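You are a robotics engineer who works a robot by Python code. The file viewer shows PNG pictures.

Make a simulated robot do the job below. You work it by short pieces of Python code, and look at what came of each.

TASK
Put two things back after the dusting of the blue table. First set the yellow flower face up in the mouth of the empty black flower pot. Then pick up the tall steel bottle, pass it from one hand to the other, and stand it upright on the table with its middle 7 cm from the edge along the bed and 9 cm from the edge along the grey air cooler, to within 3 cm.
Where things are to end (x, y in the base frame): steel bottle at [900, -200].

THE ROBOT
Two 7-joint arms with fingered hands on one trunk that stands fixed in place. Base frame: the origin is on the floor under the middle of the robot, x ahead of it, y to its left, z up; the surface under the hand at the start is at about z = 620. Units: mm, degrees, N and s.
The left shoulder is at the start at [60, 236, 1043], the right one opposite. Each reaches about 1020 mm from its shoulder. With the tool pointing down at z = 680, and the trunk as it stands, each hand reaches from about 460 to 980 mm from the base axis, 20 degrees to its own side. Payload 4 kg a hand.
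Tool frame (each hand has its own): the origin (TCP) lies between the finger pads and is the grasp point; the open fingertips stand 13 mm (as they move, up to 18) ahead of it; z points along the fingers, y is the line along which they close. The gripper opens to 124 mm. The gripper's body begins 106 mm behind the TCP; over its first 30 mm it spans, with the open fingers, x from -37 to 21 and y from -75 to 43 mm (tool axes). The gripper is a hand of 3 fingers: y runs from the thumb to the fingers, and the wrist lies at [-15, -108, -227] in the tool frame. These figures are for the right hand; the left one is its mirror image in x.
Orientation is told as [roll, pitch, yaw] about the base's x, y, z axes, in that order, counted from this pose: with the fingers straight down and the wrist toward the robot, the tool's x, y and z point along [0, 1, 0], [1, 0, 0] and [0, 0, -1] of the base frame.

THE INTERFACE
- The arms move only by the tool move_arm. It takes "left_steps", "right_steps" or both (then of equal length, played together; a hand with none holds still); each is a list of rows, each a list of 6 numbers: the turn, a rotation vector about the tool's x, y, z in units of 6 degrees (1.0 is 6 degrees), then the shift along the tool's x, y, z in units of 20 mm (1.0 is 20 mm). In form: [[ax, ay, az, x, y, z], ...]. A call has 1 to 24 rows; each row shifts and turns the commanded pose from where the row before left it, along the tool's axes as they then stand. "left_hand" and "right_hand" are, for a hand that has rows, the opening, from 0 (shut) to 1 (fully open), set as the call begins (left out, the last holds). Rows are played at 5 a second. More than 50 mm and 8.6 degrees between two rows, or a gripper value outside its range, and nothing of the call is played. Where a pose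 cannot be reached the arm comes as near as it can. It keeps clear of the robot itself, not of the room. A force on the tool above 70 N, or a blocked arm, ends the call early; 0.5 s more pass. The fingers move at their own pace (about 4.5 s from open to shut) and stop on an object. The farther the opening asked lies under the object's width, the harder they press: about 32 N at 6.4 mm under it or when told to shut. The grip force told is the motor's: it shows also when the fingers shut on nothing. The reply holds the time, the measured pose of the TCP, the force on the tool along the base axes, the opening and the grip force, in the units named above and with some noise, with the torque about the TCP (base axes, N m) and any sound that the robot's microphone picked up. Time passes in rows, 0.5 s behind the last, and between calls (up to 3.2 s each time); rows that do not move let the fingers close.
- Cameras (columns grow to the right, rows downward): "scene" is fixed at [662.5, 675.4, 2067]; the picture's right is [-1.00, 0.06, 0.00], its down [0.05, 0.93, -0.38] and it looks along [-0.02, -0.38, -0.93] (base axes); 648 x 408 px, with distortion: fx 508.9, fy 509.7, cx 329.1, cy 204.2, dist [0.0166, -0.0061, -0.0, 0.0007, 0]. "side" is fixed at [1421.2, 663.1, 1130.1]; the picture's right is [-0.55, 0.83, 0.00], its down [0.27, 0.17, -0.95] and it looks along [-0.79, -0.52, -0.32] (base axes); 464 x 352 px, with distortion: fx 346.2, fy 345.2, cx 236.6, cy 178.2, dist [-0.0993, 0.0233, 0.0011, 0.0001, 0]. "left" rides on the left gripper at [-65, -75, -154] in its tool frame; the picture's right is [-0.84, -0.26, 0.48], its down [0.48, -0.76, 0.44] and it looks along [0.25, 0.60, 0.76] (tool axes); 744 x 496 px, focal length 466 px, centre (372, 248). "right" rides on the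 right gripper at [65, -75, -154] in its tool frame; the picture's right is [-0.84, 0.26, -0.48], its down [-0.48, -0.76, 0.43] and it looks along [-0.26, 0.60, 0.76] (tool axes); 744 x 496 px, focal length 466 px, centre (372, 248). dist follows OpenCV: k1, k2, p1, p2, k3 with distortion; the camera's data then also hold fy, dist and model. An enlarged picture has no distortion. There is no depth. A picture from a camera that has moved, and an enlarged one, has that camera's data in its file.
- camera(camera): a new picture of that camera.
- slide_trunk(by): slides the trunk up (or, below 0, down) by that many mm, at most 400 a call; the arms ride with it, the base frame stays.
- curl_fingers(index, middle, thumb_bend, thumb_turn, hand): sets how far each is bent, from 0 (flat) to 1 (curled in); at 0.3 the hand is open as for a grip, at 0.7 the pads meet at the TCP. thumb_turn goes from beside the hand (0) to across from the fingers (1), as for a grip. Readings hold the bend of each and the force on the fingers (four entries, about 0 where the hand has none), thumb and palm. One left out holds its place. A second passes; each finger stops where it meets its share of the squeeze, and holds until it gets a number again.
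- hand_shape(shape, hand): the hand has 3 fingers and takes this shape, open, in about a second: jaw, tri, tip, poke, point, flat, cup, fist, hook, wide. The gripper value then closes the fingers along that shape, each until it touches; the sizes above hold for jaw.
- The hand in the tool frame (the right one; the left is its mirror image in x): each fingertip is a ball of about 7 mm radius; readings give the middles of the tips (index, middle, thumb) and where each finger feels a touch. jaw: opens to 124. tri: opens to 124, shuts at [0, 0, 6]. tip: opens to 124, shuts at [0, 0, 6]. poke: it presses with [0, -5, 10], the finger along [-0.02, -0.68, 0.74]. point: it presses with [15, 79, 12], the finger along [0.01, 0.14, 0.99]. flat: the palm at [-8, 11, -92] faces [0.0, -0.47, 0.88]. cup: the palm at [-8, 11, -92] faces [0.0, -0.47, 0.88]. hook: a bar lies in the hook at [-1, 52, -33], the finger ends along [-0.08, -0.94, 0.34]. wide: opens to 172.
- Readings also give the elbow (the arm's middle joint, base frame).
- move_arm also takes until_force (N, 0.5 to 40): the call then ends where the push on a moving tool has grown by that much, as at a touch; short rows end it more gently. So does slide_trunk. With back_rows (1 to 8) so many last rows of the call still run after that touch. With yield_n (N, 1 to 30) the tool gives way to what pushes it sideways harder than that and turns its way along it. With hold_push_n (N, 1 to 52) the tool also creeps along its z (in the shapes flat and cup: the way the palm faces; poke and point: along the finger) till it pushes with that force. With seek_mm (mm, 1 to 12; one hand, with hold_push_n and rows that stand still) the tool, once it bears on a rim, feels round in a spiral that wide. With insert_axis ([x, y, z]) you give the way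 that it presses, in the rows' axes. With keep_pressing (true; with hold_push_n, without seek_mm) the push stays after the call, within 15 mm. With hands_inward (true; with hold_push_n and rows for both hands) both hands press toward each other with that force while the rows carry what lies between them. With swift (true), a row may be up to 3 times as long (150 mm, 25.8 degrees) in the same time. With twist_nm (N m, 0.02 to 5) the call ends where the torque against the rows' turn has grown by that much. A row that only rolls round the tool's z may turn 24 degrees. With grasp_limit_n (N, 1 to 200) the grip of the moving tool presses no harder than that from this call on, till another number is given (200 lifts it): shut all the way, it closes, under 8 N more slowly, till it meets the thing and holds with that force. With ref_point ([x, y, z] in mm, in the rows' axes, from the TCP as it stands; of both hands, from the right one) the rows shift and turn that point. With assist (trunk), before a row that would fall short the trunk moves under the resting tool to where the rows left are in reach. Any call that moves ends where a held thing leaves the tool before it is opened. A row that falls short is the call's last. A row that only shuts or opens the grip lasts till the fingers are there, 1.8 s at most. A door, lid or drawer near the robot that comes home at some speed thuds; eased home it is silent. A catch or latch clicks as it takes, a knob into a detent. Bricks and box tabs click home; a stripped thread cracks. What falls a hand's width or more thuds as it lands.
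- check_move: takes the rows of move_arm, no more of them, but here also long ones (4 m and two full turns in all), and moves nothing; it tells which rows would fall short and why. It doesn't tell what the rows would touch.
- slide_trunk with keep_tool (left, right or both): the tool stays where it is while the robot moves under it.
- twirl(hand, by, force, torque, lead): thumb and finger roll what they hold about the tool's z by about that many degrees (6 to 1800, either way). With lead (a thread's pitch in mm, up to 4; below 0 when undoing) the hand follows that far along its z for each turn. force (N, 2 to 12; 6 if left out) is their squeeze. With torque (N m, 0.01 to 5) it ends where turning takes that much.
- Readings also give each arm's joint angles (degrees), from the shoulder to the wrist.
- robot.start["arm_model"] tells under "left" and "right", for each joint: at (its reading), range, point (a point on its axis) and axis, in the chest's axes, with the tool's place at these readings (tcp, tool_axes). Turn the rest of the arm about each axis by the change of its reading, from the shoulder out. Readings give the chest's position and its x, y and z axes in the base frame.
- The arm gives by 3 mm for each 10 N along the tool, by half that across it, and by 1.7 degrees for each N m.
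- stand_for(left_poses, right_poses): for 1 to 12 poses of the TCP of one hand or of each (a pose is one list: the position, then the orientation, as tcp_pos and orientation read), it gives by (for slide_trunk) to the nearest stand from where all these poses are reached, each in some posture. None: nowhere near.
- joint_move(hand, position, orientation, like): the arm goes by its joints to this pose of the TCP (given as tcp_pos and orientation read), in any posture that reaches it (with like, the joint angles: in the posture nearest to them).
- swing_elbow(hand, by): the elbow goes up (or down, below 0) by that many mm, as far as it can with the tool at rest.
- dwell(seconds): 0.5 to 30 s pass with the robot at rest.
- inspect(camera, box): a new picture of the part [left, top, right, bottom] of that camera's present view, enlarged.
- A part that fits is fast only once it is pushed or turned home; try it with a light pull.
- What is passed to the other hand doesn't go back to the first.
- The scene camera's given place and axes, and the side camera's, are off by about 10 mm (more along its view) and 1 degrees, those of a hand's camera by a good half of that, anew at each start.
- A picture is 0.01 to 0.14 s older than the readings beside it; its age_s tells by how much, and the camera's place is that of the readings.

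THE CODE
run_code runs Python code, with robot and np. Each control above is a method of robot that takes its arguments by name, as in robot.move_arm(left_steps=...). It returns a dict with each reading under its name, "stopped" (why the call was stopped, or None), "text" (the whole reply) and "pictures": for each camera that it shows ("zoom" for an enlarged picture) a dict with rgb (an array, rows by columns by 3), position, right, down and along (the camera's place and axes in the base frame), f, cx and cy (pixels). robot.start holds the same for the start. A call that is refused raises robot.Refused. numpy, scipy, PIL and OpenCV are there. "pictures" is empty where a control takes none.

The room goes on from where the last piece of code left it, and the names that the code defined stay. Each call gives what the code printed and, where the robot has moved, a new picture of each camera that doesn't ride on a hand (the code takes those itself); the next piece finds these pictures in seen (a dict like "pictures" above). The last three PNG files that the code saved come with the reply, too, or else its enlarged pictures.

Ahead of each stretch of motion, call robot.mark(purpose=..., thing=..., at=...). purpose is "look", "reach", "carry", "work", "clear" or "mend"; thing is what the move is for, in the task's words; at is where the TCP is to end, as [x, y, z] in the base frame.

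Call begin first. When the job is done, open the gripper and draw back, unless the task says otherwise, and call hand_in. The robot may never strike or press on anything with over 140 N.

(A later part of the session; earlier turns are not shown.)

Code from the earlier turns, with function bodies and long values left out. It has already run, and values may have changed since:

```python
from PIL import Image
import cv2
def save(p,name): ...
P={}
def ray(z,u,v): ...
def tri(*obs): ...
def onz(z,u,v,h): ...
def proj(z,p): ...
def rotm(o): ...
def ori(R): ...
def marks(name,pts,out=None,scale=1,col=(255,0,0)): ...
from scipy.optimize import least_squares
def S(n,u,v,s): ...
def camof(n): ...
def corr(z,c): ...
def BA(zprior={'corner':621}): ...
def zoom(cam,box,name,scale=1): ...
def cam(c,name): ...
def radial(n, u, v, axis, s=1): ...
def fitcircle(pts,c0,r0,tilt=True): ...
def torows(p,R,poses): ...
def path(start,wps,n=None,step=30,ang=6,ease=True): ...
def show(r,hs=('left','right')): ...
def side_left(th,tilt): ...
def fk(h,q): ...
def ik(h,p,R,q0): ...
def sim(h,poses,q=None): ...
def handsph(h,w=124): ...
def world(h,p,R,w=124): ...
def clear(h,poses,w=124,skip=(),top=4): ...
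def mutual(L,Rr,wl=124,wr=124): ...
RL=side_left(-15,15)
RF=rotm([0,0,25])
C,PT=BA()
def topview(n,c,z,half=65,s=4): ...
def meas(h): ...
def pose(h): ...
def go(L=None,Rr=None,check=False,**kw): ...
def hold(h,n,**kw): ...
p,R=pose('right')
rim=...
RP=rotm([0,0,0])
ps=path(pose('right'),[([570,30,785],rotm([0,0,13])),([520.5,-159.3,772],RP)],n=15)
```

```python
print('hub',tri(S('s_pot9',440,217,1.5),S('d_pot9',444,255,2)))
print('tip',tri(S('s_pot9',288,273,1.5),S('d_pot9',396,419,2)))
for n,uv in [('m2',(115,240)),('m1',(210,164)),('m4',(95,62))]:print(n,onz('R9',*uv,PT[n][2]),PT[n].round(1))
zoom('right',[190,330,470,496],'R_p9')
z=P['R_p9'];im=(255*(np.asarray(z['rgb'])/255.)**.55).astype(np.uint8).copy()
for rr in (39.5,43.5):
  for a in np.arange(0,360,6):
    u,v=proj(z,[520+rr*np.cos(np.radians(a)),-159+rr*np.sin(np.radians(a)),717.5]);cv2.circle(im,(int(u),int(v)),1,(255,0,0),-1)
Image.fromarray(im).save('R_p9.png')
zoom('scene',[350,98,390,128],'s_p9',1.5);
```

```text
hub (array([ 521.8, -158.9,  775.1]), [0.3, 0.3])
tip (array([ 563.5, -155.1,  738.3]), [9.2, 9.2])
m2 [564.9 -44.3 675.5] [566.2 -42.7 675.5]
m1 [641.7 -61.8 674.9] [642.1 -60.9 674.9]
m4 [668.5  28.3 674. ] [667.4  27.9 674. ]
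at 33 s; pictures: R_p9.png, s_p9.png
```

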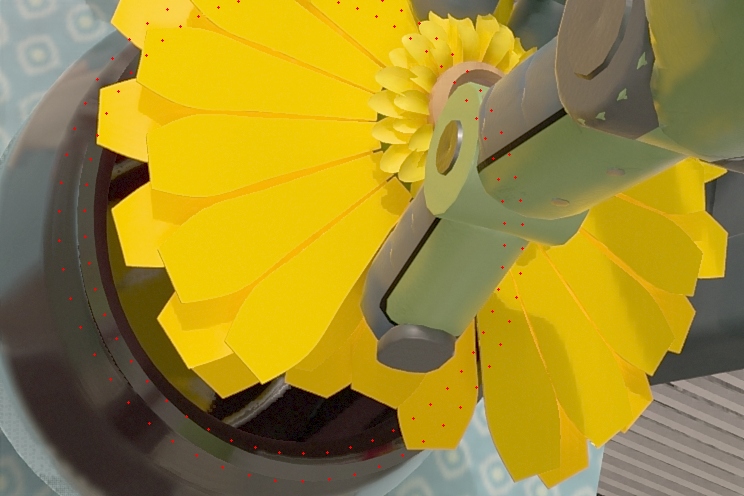

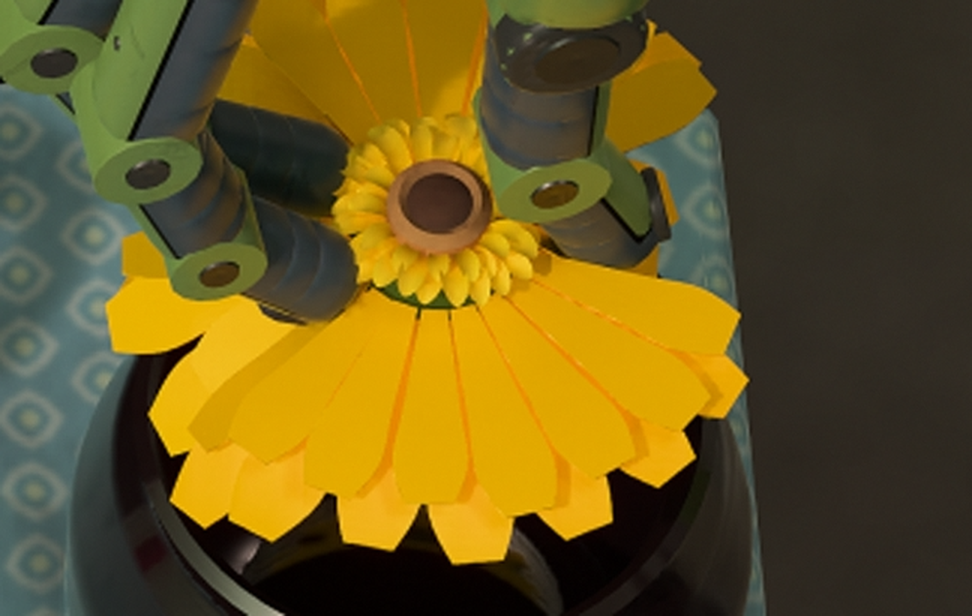

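```python
q=np.array([onz('R_p9',u,v,717)[:2] for u,v in [(95,170),(94,230),(106,300),(140,370),(190,420),(250,449),(320,458),(380,450)]])
s=least_squares(lambda x:np.linalg.norm(q-x[:2],axis=1)-x[2],[520,-160,39]);print(s.x,s.fun.round(1))
robot.mark(purpose='carry',thing='yellow flower',at=[517.5,-160,733])
r=go(Rr=path(pose('right'),[([517,-159.7,758],RP),([517,-159.7,734],RP)],n=13,ease=False),until_force=2.0)
cam('right','R10');zoom('side',[147,145,225,204],'d_pot10',2);zoom('scene',[335,85,410,150],'s_pot10',1.5);
```

```text
[ 520.55418456 -161.03929707   40.28714305] [ 0.2 -0.3 -0.   0.3  0.2 -0.1 -0.4  0.2]
t 36.0 stopped None []
right {'tcp_pos': [519.3, -160.9, 733.8], 'orientation': [0.1, 0.0, -0.2], 'contact_force': [0.1, 0.0, 0.2], 'ft_torque': [-0.01, 0.02, 0.0], 'gripper_width': 29.3, 'grip_force': 7.7, 'shape': 'jaw', 'bend': [0.62, 0.62, 0.59, 1.0], 'finger forces': [4.4, 2.0, 0.0, 0.0, 6.3, 0.1], 'fingertips': [[9.0, 19.1, 4.1], [-8.7, 18.4, 3.9], [-1.8, -23.6, 7.9]], 'touch': [[5.6, 15.0, 4.9], [-6.0, 13.9, 5.3], [0.3, -14.1, 0.3]], 'joint angles': [-14.2, 41.9, -10.4, 135.8, 24.9, -35.8, -23.2], 'elbow': [349.5, -264.8, 1318.6]}
at 36 s; pictures: scene, side, R10.png, d_pot10.png, s_pot10.png
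```

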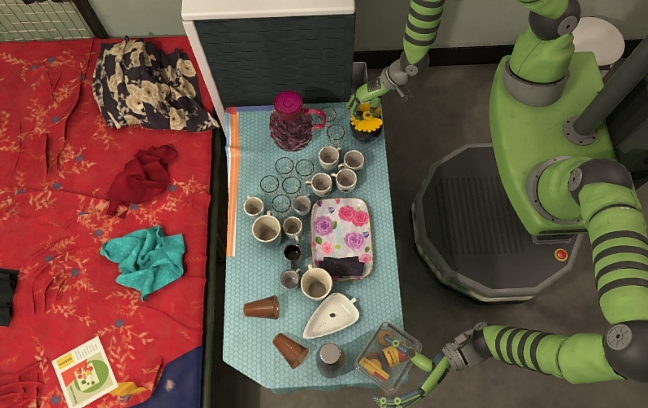

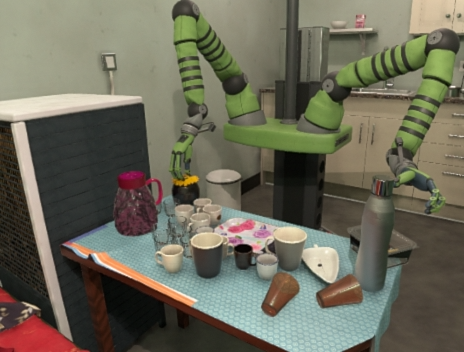

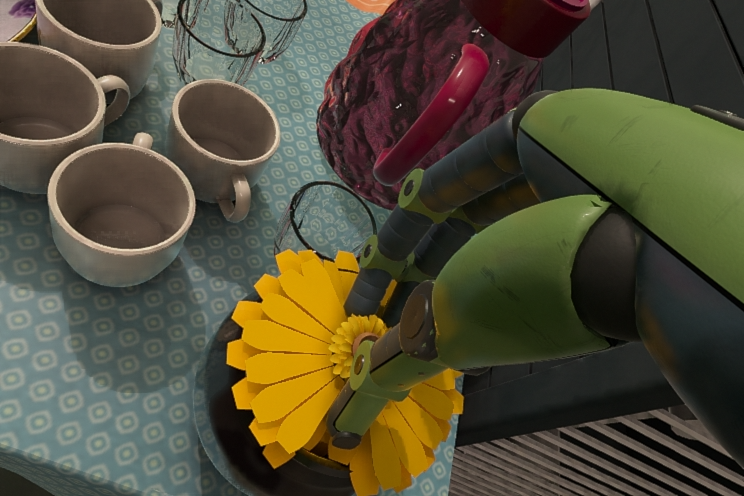

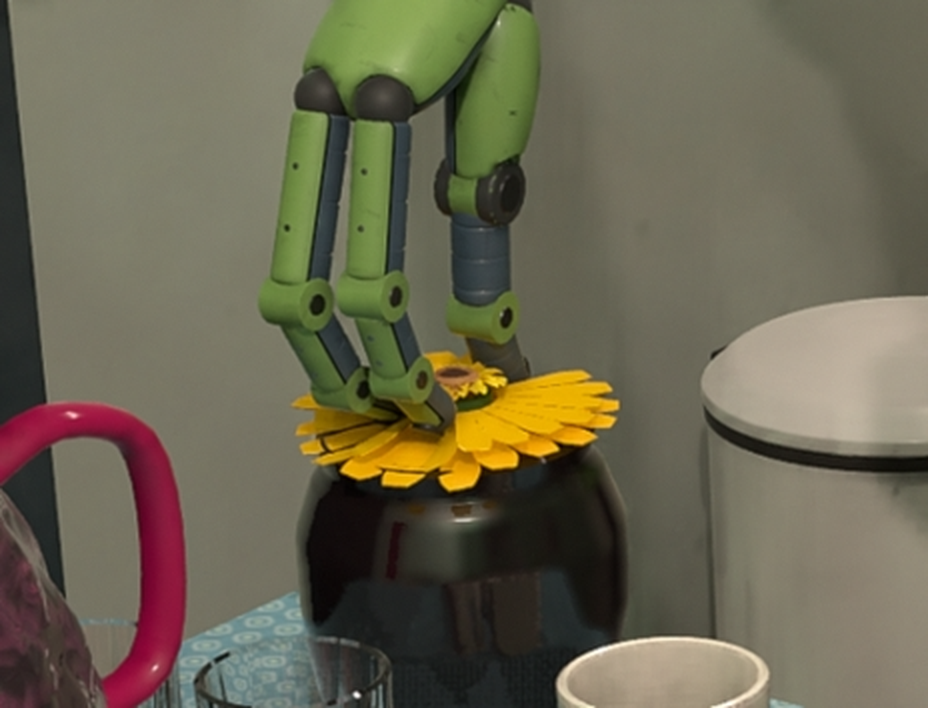

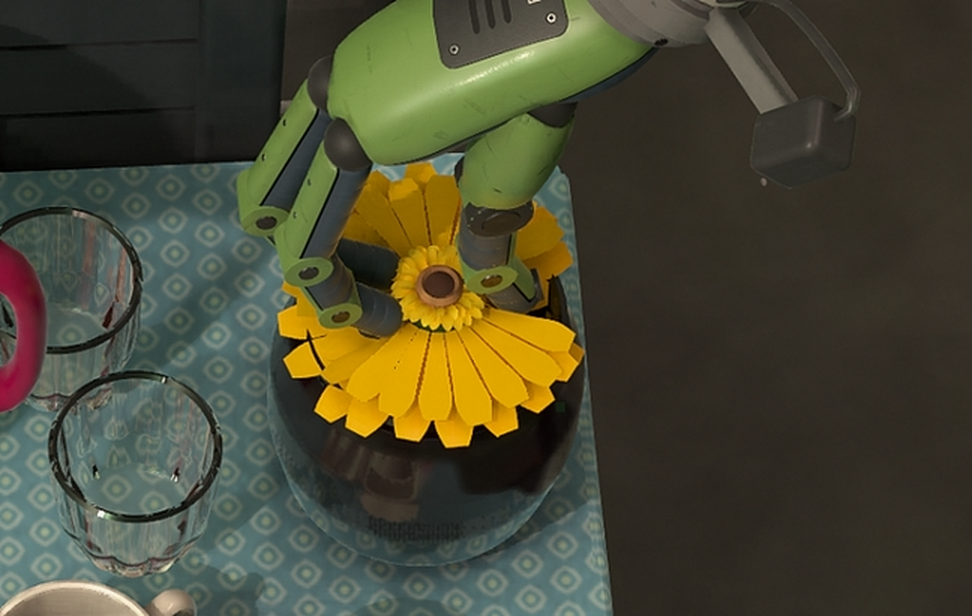

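```python
r=go(Rr=path(pose('right'),[([517.3,-159.5,731],RP)],n=2,ease=False),until_force=2.5)
robot.mark(purpose='clear',thing='yellow flower',at=[530,-150,830])
p,R=pose('right')
r=go(Rr=[(p,R)]*4+path((p,R),[(p+[1,0,30],R),([530,-150,830],R)],n=8),right_hand=0.36)
cam('right','R11');zoom('side',[147,150,225,209],'d_pot11',2);zoom('scene',[335,85,410,150],'s_pot11',1.5);
```

```text
t 37.1 stopped None []
right {'tcp_pos': [517.5, -160.9, 730.6], 'orientation': [0.1, 0.0, -0.2], 'contact_force': [-0.1, 0.7, -0.5], 'ft_torque': [0.0, -0.01, -0.01], 'gripper_width': 29.3, 'grip_force': 8.2, 'shape': 'jaw', 'bend': [0.62, 0.62, 0.59, 1.0], 'finger forces': [4.4, 2.1, 0.1, 0.0, 6.2, 0.1], 'fingertips': [[9.0, 19.1, 4.1], [-8.7, 18.4, 3.9], [-1.8, -23.6, 7.9]], 'touch': [[5.7, 14.4, 5.3], [-6.2, 13.6, 4.7], [-0.9, -14.6, -0.6]], 'joint angles': [-14.0, 42.4, -10.2, 135.7, 24.7, -36.2, -23.0], 'elbow': [350.2, -266.9, 1315.1]}
t 40.8 stopped None []
right {'tcp_pos': [531.3, -149.5, 831.2], 'orientation': [0.1, 0.0, -0.2], 'contact_force': [0.2, 0.3, -0.4], 'ft_torque': [0.01, 0.02, -0.01], 'gripper_width': 45.7, 'grip_force': 0.1, 'shape': 'jaw', 'bend': [0.55, 0.56, 0.55, 1.0], 'finger forces': [0.1, 0.1, 0.0, 0.1, 0.1, 0.0], 'fingertips': [[7.5, 29.6, 4.9], [-8.7, 29.7, 4.0], [-0.3, -31.3, 6.8]], 'joint angles': [-29.6, 29.3, -20.8, 134.8, 42.5, -21.6, -37.1], 'elbow': [261.9, -253.3, 1385.3]}
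at 41 s; pictures: scene, side, R11.png, d_pot11.png, s_pot11.png
```

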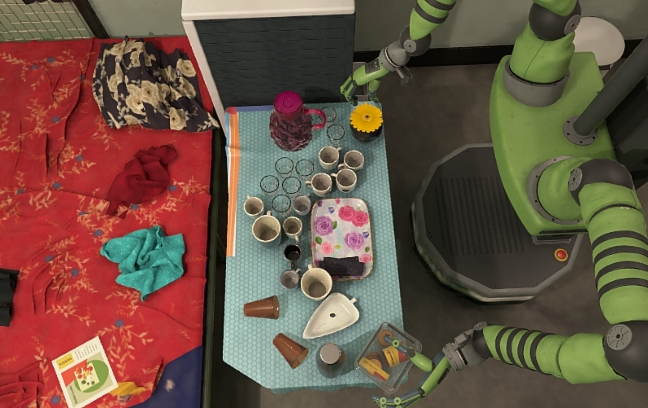

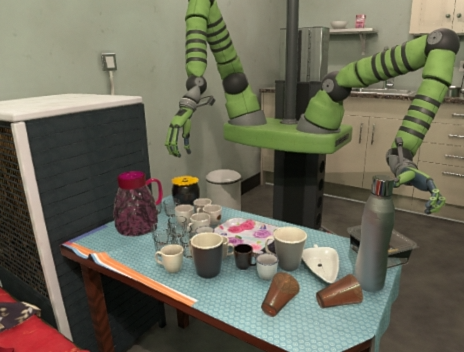

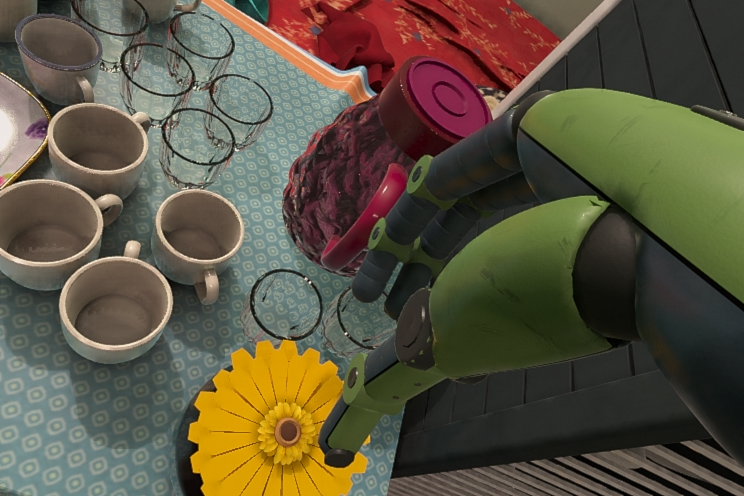

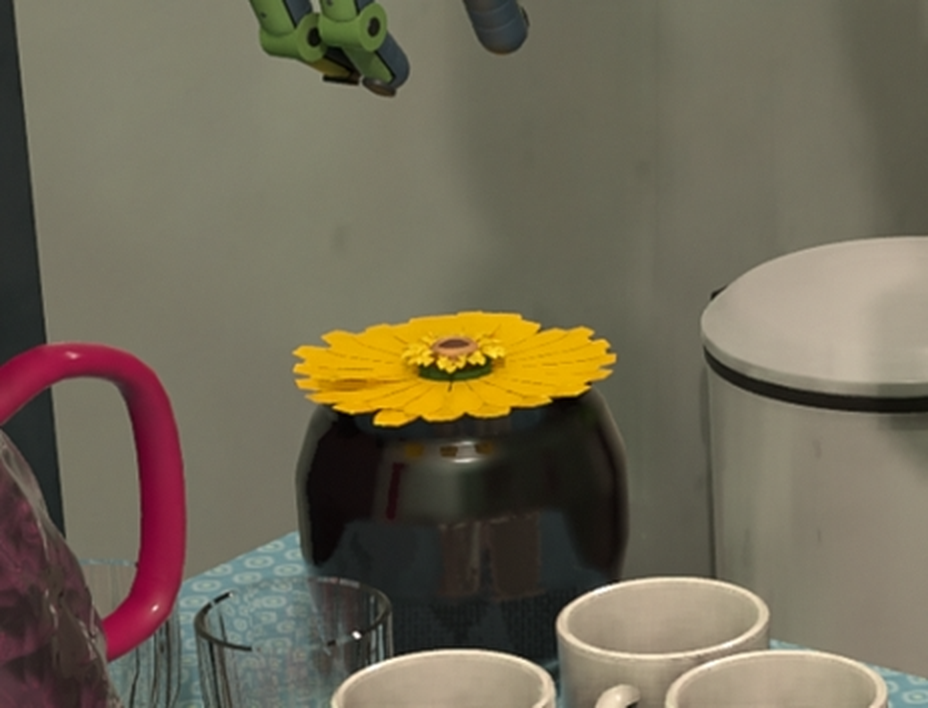

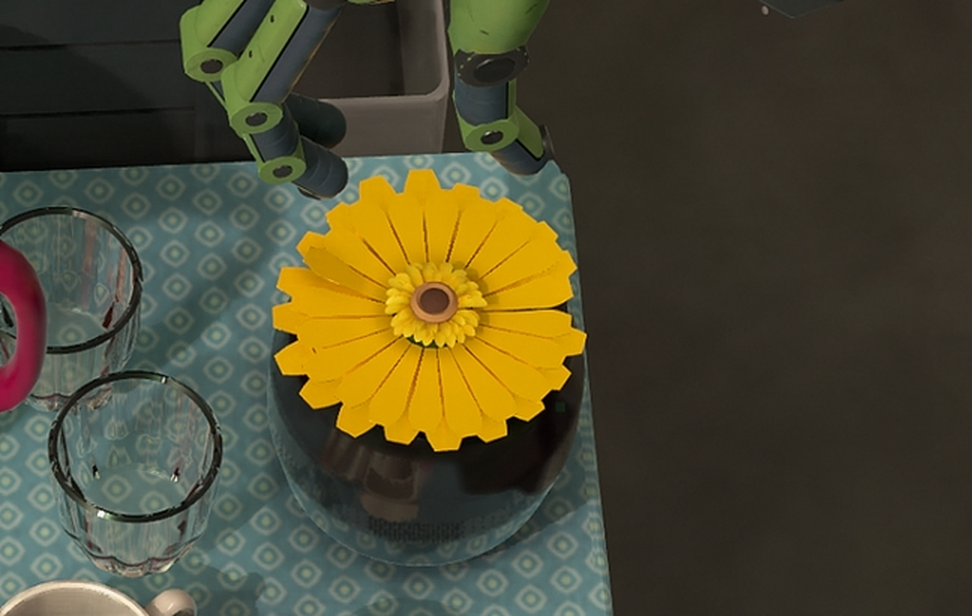

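```python
BOT=np.array([663.7,546,772.]);GB=BOT+RL[:,2]*6
ps=path(pose('left'),[(GB,RL)],n=9)
clear('left',ps);sim('left',ps)
robot.mark(purpose='reach',thing='tall steel bottle',at=GB.round(1).tolist())
r=go(L=ps)
cam('left','L3');zoom('side',[320,150,464,300],'d_b3',2);zoom('scene',[285,310,425,405],'s_b3',1.5);
```

```text
left [('bottle', (15, 8)), ('cap', (24, 8)), ('box', (73, 8)), ('bigW', (99, 8))]
left [ 61.  55.  24. 110. -21. -63.  50.] err 0.0 elbow [ 240.  582. 1127.] wrist [426. 498. 815.]
t 43.0 stopped None []
left {'tcp_pos': [669.1, 543.0, 774.0], 'orientation': [-75.1, -0.1, 75.0], 'contact_force': [-0.4, 0.8, 0.0], 'ft_torque': [0.0, 0.0, 0.0], 'gripper_width': 123.8, 'grip_force': 0.0, 'shape': 'jaw', 'bend': [0.3, 0.3, 0.3, 0.98], 'finger forces': [0.0, 0.0, 0.0, 0.0, 0.0, 0.1], 'fingertips': [[-7.7, 69.4, 5.1], [8.1, 68.9, 4.7], [-0.1, -69.0, 2.1]], 'joint angles': [61.4, 54.4, 24.4, 111.0, -20.8, -63.7, 50.0], 'elbow': [237.4, 579.5, 1132.8]}
at 43 s; pictures: scene, side, L3.png, d_b3.png, s_b3.png
```

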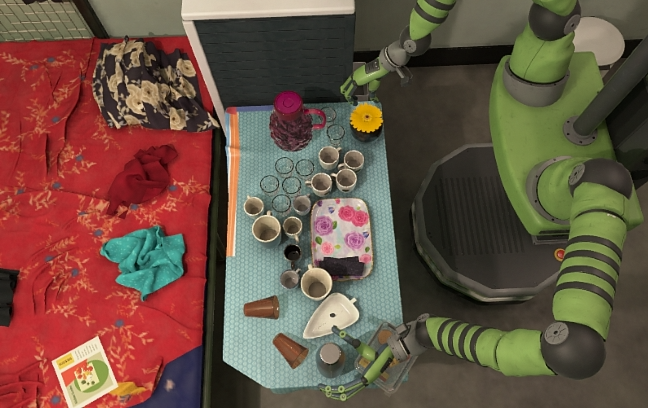

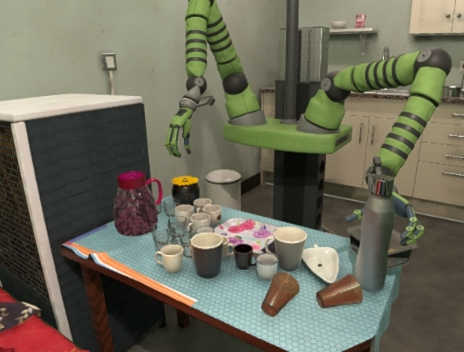

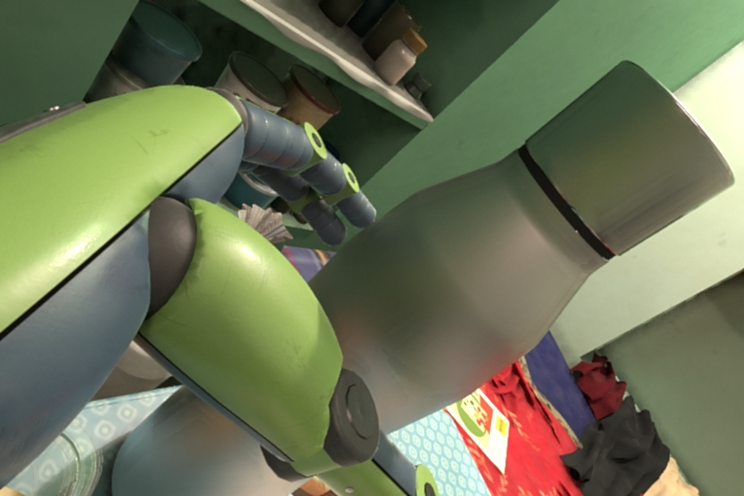

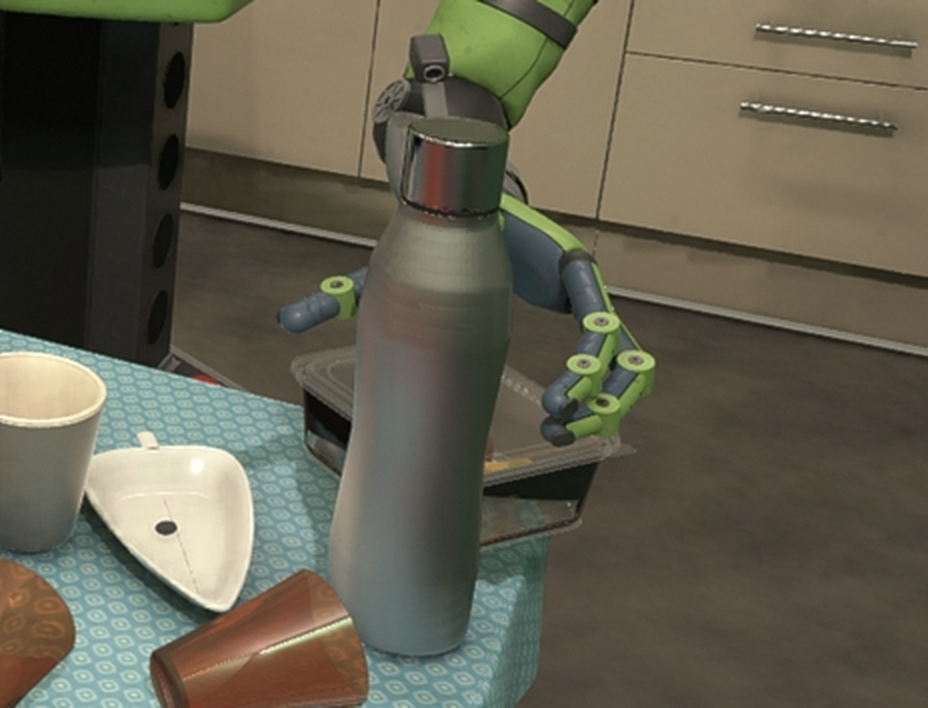

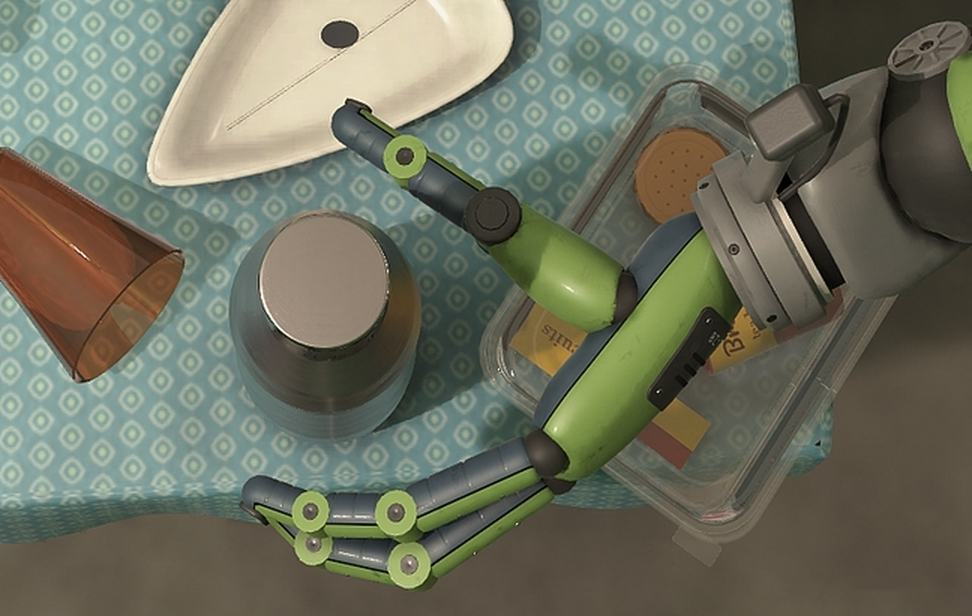

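```python
r=hold('left',8,left_hand=0.0)
zoom('side',[320,150,464,300],'d_b4',2);zoom('scene',[285,310,425,405],'s_b4',1.5);
```

```text
t 46.7 stopped None []
left {'tcp_pos': [668.9, 543.0, 774.1], 'orientation': [-75.2, -0.1, 75.2], 'contact_force': [-0.5, -1.2, 0.9], 'mean force': [-0.22, 0.01, 0.2], 'ft_torque': [-0.01, 0.04, 0.03], 'gripper_width': 80.3, 'grip_force': 31.5, 'shape': 'jaw', 'bend': [0.48, 0.48, 0.41, 1.0], 'finger forces': [21.1, 11.9, 0.1, 0.0, 33.4, 0.0], 'fingertips': [[-8.0, 40.9, 4.7], [9.4, 41.6, 5.9], [1.0, -44.9, 7.4]], 'touch': [[-8.4, 38.4, 3.9], [9.5, 37.4, 5.3], [-3.3, -26.8, -15.6]], 'joint angles': [61.4, 54.4, 24.4, 111.1, -20.7, -63.8, 49.9], 'elbow': [237.4, 579.5, 1132.8]}
at 47 s; pictures: scene, side, d_b4.png, s_b4.png
```

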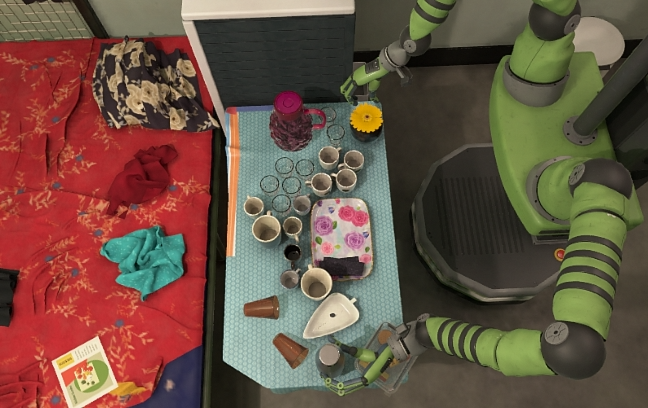

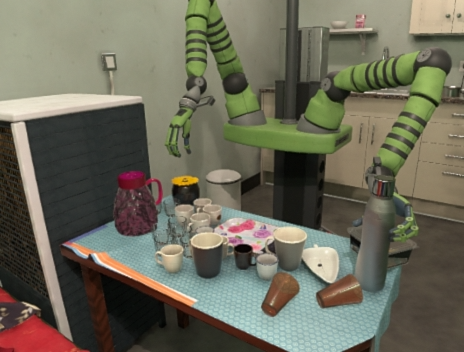

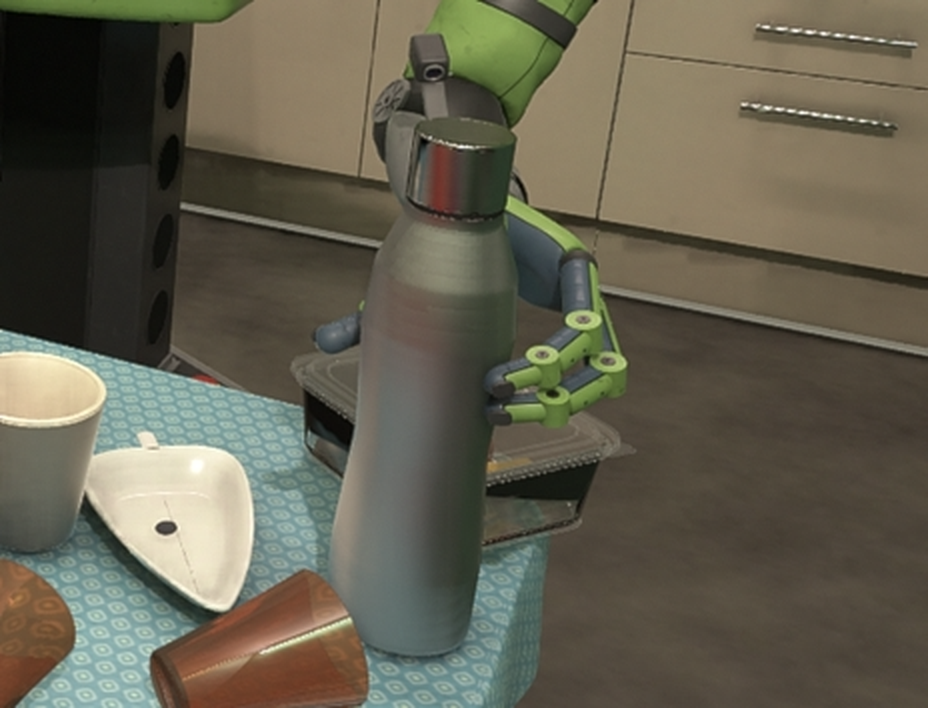

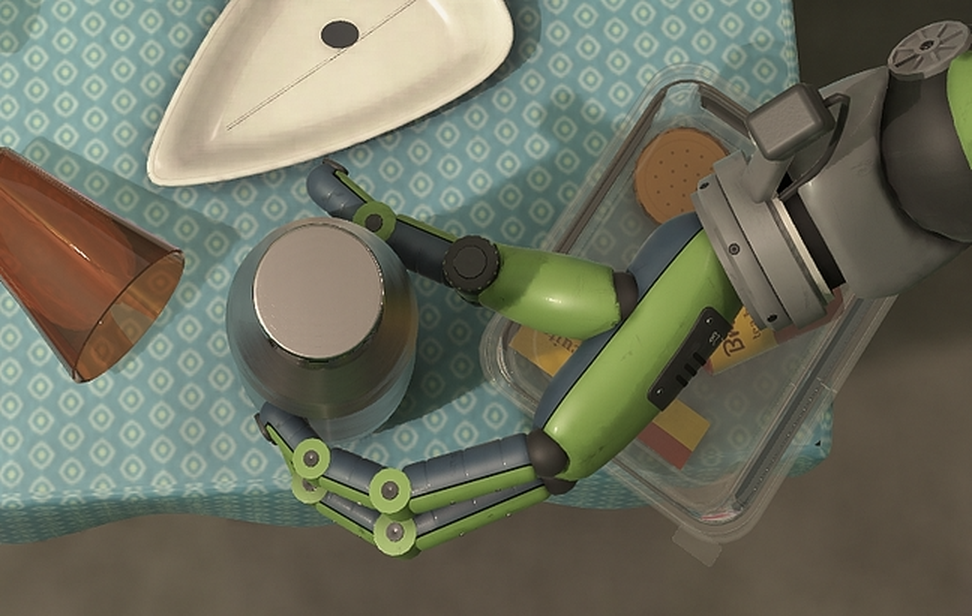

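```python
RH=rotm([0,-12,25]);RG=rotm([0,-12,-5]);RL2=side_left(-55,15)
HL=np.array([745,125,904.])
print(robot.stand_for(left_poses=[list(HL)+list(ori(RL2))],right_poses=[[745,130,1075,0,-12,25],[745,130,1005,0,-12,25],[900,-200,985,0,-12,-5],[900,-200,876,0,-12,-5],[900,-60,1005,0,-12,5]])['text'])
pl,Rl=pose('left')
Lp=path((pl,Rl),[(pl+[0,0,70],Rl),(pl+[3,-15,132],Rl)],n=11)
Rp=path(pose('right'),[([570,-105,930],rotm([0,-4,7])),([640,-30,1020],rotm([0,-8,15]))],n=11)
clear('right',Rp);mutual(Lp,Rp)
r=go(Lp,Rp,check=True);assert 'every row is in reach' in r['text']
robot.mark(purpose='carry',thing='tall steel bottle',at=HL.tolist())
r=go(Lp,Rp,right_hand=0.68,grasp_limit_n=200)
cam('left','L5');zoom('side',[320,110,464,270],'d_b5',2);zoom('scene',[285,310,425,405],'s_b5',1.5);
```

```text
by: 100.0
right [('jughandle', (63, 0)), ('jugtop', (96, 0)), ('potrim', (112, 0)), ('cooler', (119, 0))]
mutual [528, 525, 521, 515, 509, 502, 493, 481, 468, 457, 452]
every row is in reach
left fingertips at the last pose, as now bent (base frame): [[688.0, 567.0, 912.0], [684.0, 569.0, 895.0], [666.0, 484.0, 902.0]]
right fingertips at the last pose, as now bent (base frame): [[668.0, -15.0, 1019.0], [671.0, -32.0, 1020.0], [612.0, -39.0, 1008.0]]
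t 49.5 stopped None []
left {'tcp_pos': [672.4, 528.3, 907.1], 'orientation': [-75.2, 0.0, 75.2], 'contact_force': [0.0, 0.6, -1.5], 'ft_torque': [-0.03, -0.04, 0.01], 'gripper_width': 80.0, 'grip_force': 31.8, 'shape': 'jaw', 'bend': [0.49, 0.48, 0.41, 1.0], 'finger forces': [20.8, 10.7, 0.0, 0.0, 31.1, 0.0], 'fingertips': [[-8.0, 39.9, 4.8], [9.1, 40.5, 4.9], [0.0, -44.5, 7.7]], 'touch': [[-8.6, 37.0, 2.7], [9.5, 37.1, 5.4], [-2.9, -27.3, -16.1]], 'joint angles': [59.7, 36.5, 29.2, 120.6, -10.0, -57.6, 50.2], 'elbow': [208.3, 545.9, 1246.9]}
right {'tcp_pos': [642.3, -30.1, 1019.3], 'orientation': [0.0, -7.8, 14.9], 'contact_force': [0.2, 0.3, 0.3], 'ft_torque': [-0.04, -0.01, 0.0], 'gripper_width': 84.6, 'grip_force': 0.0, 'shape': 'jaw', 'bend': [0.43, 0.43, 0.43, 0.99], 'finger forces': [0.0, 0.0, 0.1, 0.0, 0.0, 0.0], 'fingertips': [[8.3, 49.1, 4.2], [-9.0, 48.9, 5.3], [0.2, -49.9, 4.6]], 'joint angles': [-74.9, 45.2, -70.2, 109.0, 67.2, 20.9, -53.2], 'elbow': [174.3, -73.2, 1387.7]}
at 49 s; pictures: scene, side, L5.png, d_b5.png, s_b5.png
```

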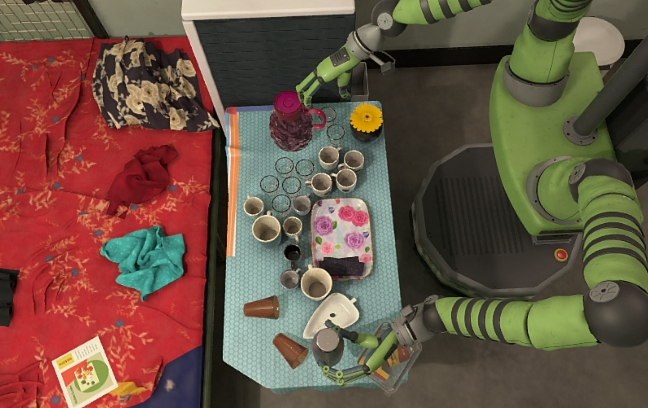

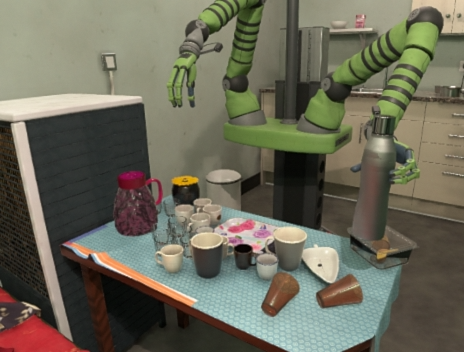

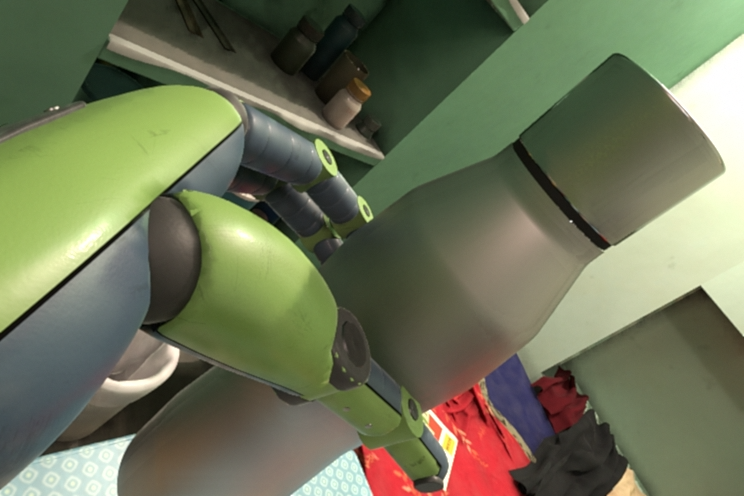

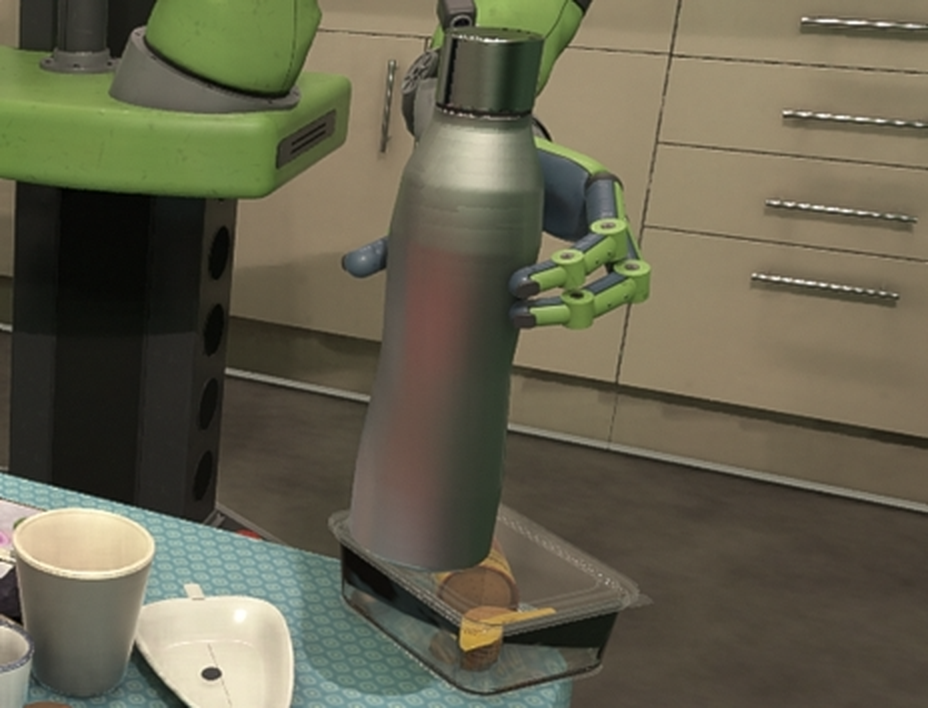

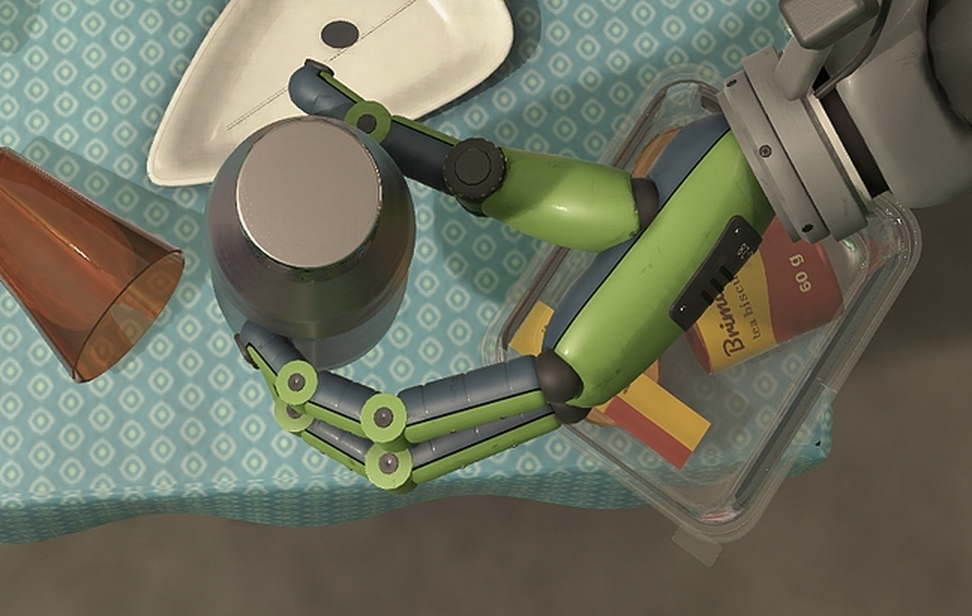

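```python
capL=tri(S('s_b5',309,193,1.5),S('d_b5',492,35,2));print(capL)
p,R=meas('left');capT=R.T@(capL[0]-p);print(capT)
print('L',robot.stand_for(left_poses=[list(HL)+list(ori(RL2))])['text'])
for q in [[745,130,1075,0,-12,25],[745,130,1005,0,-12,25],[900,-200,985,0,-12,-5],[900,-200,930,0,-12,0],[900,-200,876,0,-12,-5],[900,-60,1005,0,-12,5],[900,-60,970,0,-12,5],[745,80,1045,0,-12,25]]:
    print(q,robot.stand_for(right_poses=[q])['text']);sim('right',path(pose('right'),[(q[:3],rotm(q[3:]))]))
```

```text
(array([ 667.5,  533.8, 1027.6]), [0.8, 0.8])
[-114.93317181    4.06584442  -36.71981654]
L by: 0.0
[745, 130, 1075, 0, -12, 25] by: 100.0
right [-65.  63. -67.  73.  63.  36. -36.] err 0.0 elbow [ 245.   -0. 1309.] wrist [ 613.   52. 1274.]
[745, 130, 1005, 0, -12, 25] by: 100.0
right [-63.  63. -60.  79.  69.  27. -45.] err 0.0 elbow [ 256.   -0. 1301.] wrist [ 613.   52. 1204.]
[900, -200, 985, 0, -12, -5] by: 100.0
right [-35.  70. -74.  61.  66.  33. -27.] err 0.0 elbow [ 389. -103. 1227.] wrist [ 747. -202. 1184.]
[900, -200, 930, 0, -12, 0] by: 0.0
right [-32.  69. -65.  64.  72.  27. -42.] err 0.0 elbow [ 398. -121. 1222.] wrist [ 748. -215. 1129.]
[900, -200, 876, 0, -12, -5] by: 0.0
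right [-32.  73. -64.  66.  75.  22. -40.] err 0.0 elbow [ 406. -107. 1195.] wrist [ 747. -202. 1075.]
[900, -60, 1005, 0, -12, 5] by: 100.0
right [-40.  73. -73.  53.  64.  37. -22.] err 0.0 elbow [ 377.  -64. 1216.] wrist [ 749.  -88. 1204.]
[900, -60, 970, 0, -12, 5] by: 100.0
right [-40.  75. -71.  56.  66.  33. -25.] err 0.0 elbow [ 379.  -59. 1207.] wrist [ 749.  -88. 1169.]
[745, 80, 1045, 0, -12, 25] by: 100.0
right [-62.  58. -63.  81.  67.  30. -48.] err 0.0 elbow [ 251.  -29. 1328.] wrist [ 613.    2. 1244.]
at 49 s; pictures: scene, side
```

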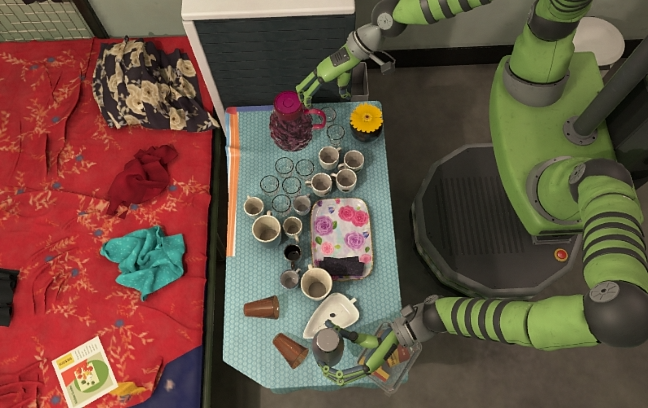

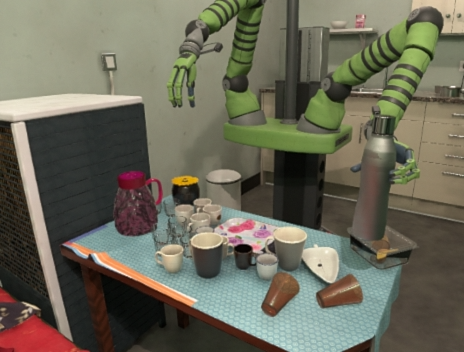

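```python
HL=np.array([738,90,880.]);capH=HL+RL2@capT;print(capH)
pl,Rl=pose('left')
Lp=path((pl,Rl),[([712,270,903],side_left(-39,15)),(HL,RL2)],n=18)
Rp=path(pose('right'),[([690,30,1050],rotm([0,-10,20])),(capH+[0,0,50],RH)],n=18)
mutual(Lp,Rp,80,84);clear('left',Lp,80,skip=('bottle','cap'))
sim('left',Lp);sim('right',Rp)
r=go(Lp,Rp,check=True)
ext=[(capH+[0,0,50],RH),(capH+[0,0,-18],RH),([895,-50,975],rotm([0,-12,5])),([900,-200,915],RG),([900,-200,876],RG),([900,-190,960],RG)]
r=go([(HL,RL2)]*2+[(HL-RL2[:,2]*120,RL2)]*4,ext,check=True)
```

```text
[ 738.04869793   97.01903558 1000.5207068 ]
mutual [446, 434, 412, 389, 366, 336, 307, 279, 252, 226, 203, 184, 171, 155, 142, 121, 108, 102]
left [('bigB', (150, 17)), ('bigW', (172, 7)), ('g5', (186, 17)), ('cupC', (188, 17))]
left [ 30.  56.  33. 115. -13. -52.  36.] err 0.0 elbow [ 373.  449. 1171.] wrist [522. 211. 924.]
right [-64.  59. -64.  81.  67.  31. -45.] err 0.0 elbow [ 242.  -19. 1326.] wrist [ 606.   19. 1250.]
every row is in reach
left fingertips at the last pose, as now bent (base frame): [[775.0, 107.0, 889.0], [773.0, 111.0, 873.0], [707.0, 58.0, 881.0]]
right fingertips at the last pose, as now bent (base frame): [[780.0, 124.0, 1056.0], [787.0, 109.0, 1056.0], [695.0, 76.0, 1036.0]]
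every row is in reach
left fingertips at the last pose, as now bent (base frame): [[708.0, 202.0, 920.0], [706.0, 206.0, 904.0], [640.0, 153.0, 911.0]]
right fingertips at the last pose, as now bent (base frame): [[950.0, -187.0, 965.0], [949.0, -204.0, 965.0], [853.0, -187.0, 945.0]]
at 49 s; pictures: scene, side
```

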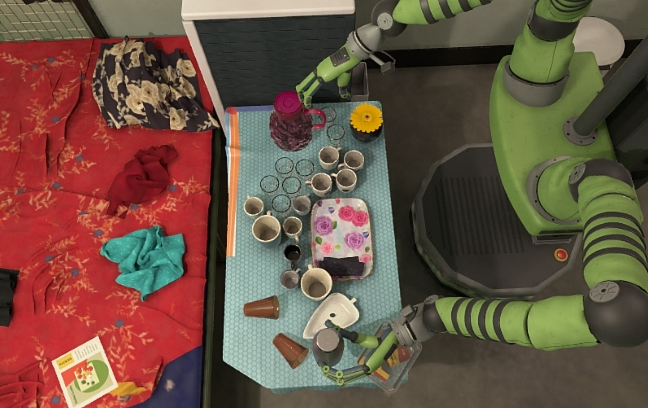

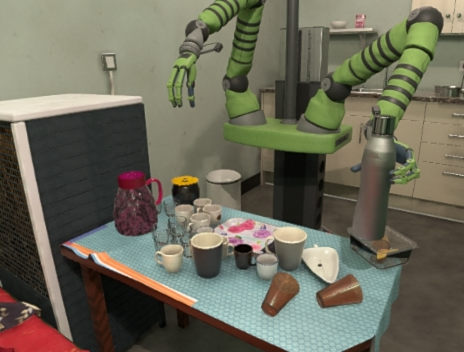

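```python
d=[]
for (a,A),(b,B) in zip(Lp,Rp):
    c=a+A@capT;s,r_=world('right',b,B,84)
    u=np.maximum(np.hypot(*(s[:,:2]-c[:2]).T)-24,0);w=np.maximum(s[:,2]-c[2],0);d.append((round((np.hypot(u,w)-r_).min()),round(c[2]-274)))
print(d);assert min(x[0] for x in d)>20
robot.mark(purpose='carry',thing='tall steel bottle',at=HL.tolist())
r=go(Lp,Rp)
cam('right','R12');zoom('side',[130,20,290,230],'d_b6',2);zoom('scene',[230,70,370,210],'s_b6',1.5);
```

```text
[(495, 749), (470, 749), (436, 749), (402, 749), (368, 749), (333, 749), (299, 749), (265, 750), (232, 750), (198, 750), (164, 749), (130, 748), (98, 745), (69, 741), (49, 737), (44, 732), (39, 728), (37, 727)]
t 53.7 stopped None []
left {'tcp_pos': [737.8, 88.8, 881.5], 'orientation': [-74.7, 0.1, 35.3], 'contact_force': [1.0, -0.9, -1.4], 'ft_torque': [0.01, 0.01, -0.02], 'gripper_width': 79.1, 'grip_force': 32.0, 'shape': 'jaw', 'bend': [0.48, 0.48, 0.41, 1.0], 'finger forces': [20.1, 9.5, 0.0, 0.1, 28.9, 0.0], 'fingertips': [[-8.0, 39.9, 4.8], [9.5, 41.2, 5.9], [1.4, -45.8, 7.2]], 'touch': [[-7.5, 36.8, 4.1], [8.6, 36.9, 5.9], [-2.3, -26.8, -15.7]], 'joint angles': [29.6, 55.5, 33.6, 116.3, -12.1, -52.5, 35.6], 'elbow': [370.9, 444.8, 1173.8]}
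right {'tcp_pos': [739.7, 96.8, 1049.9], 'orientation': [0.2, -12.0, 24.8], 'contact_force': [0.7, -0.9, -0.3], 'ft_torque': [0.0, -0.01, 0.01], 'gripper_width': 84.6, 'grip_force': 0.0, 'shape': 'jaw', 'bend': [0.43, 0.43, 0.43, 0.99], 'finger forces': [0.0, 0.0, 0.0, 0.1, 0.0, 0.1], 'fingertips': [[8.3, 49.1, 4.2], [-9.0, 48.9, 5.3], [0.2, -49.9, 4.6]], 'joint angles': [-64.3, 58.0, -63.4, 81.0, 65.3, 30.3, -44.4], 'elbow': [242.0, -23.5, 1329.2]}
at 54 s; pictures: scene, side, R12.png, d_b6.png, s_b6.png
```

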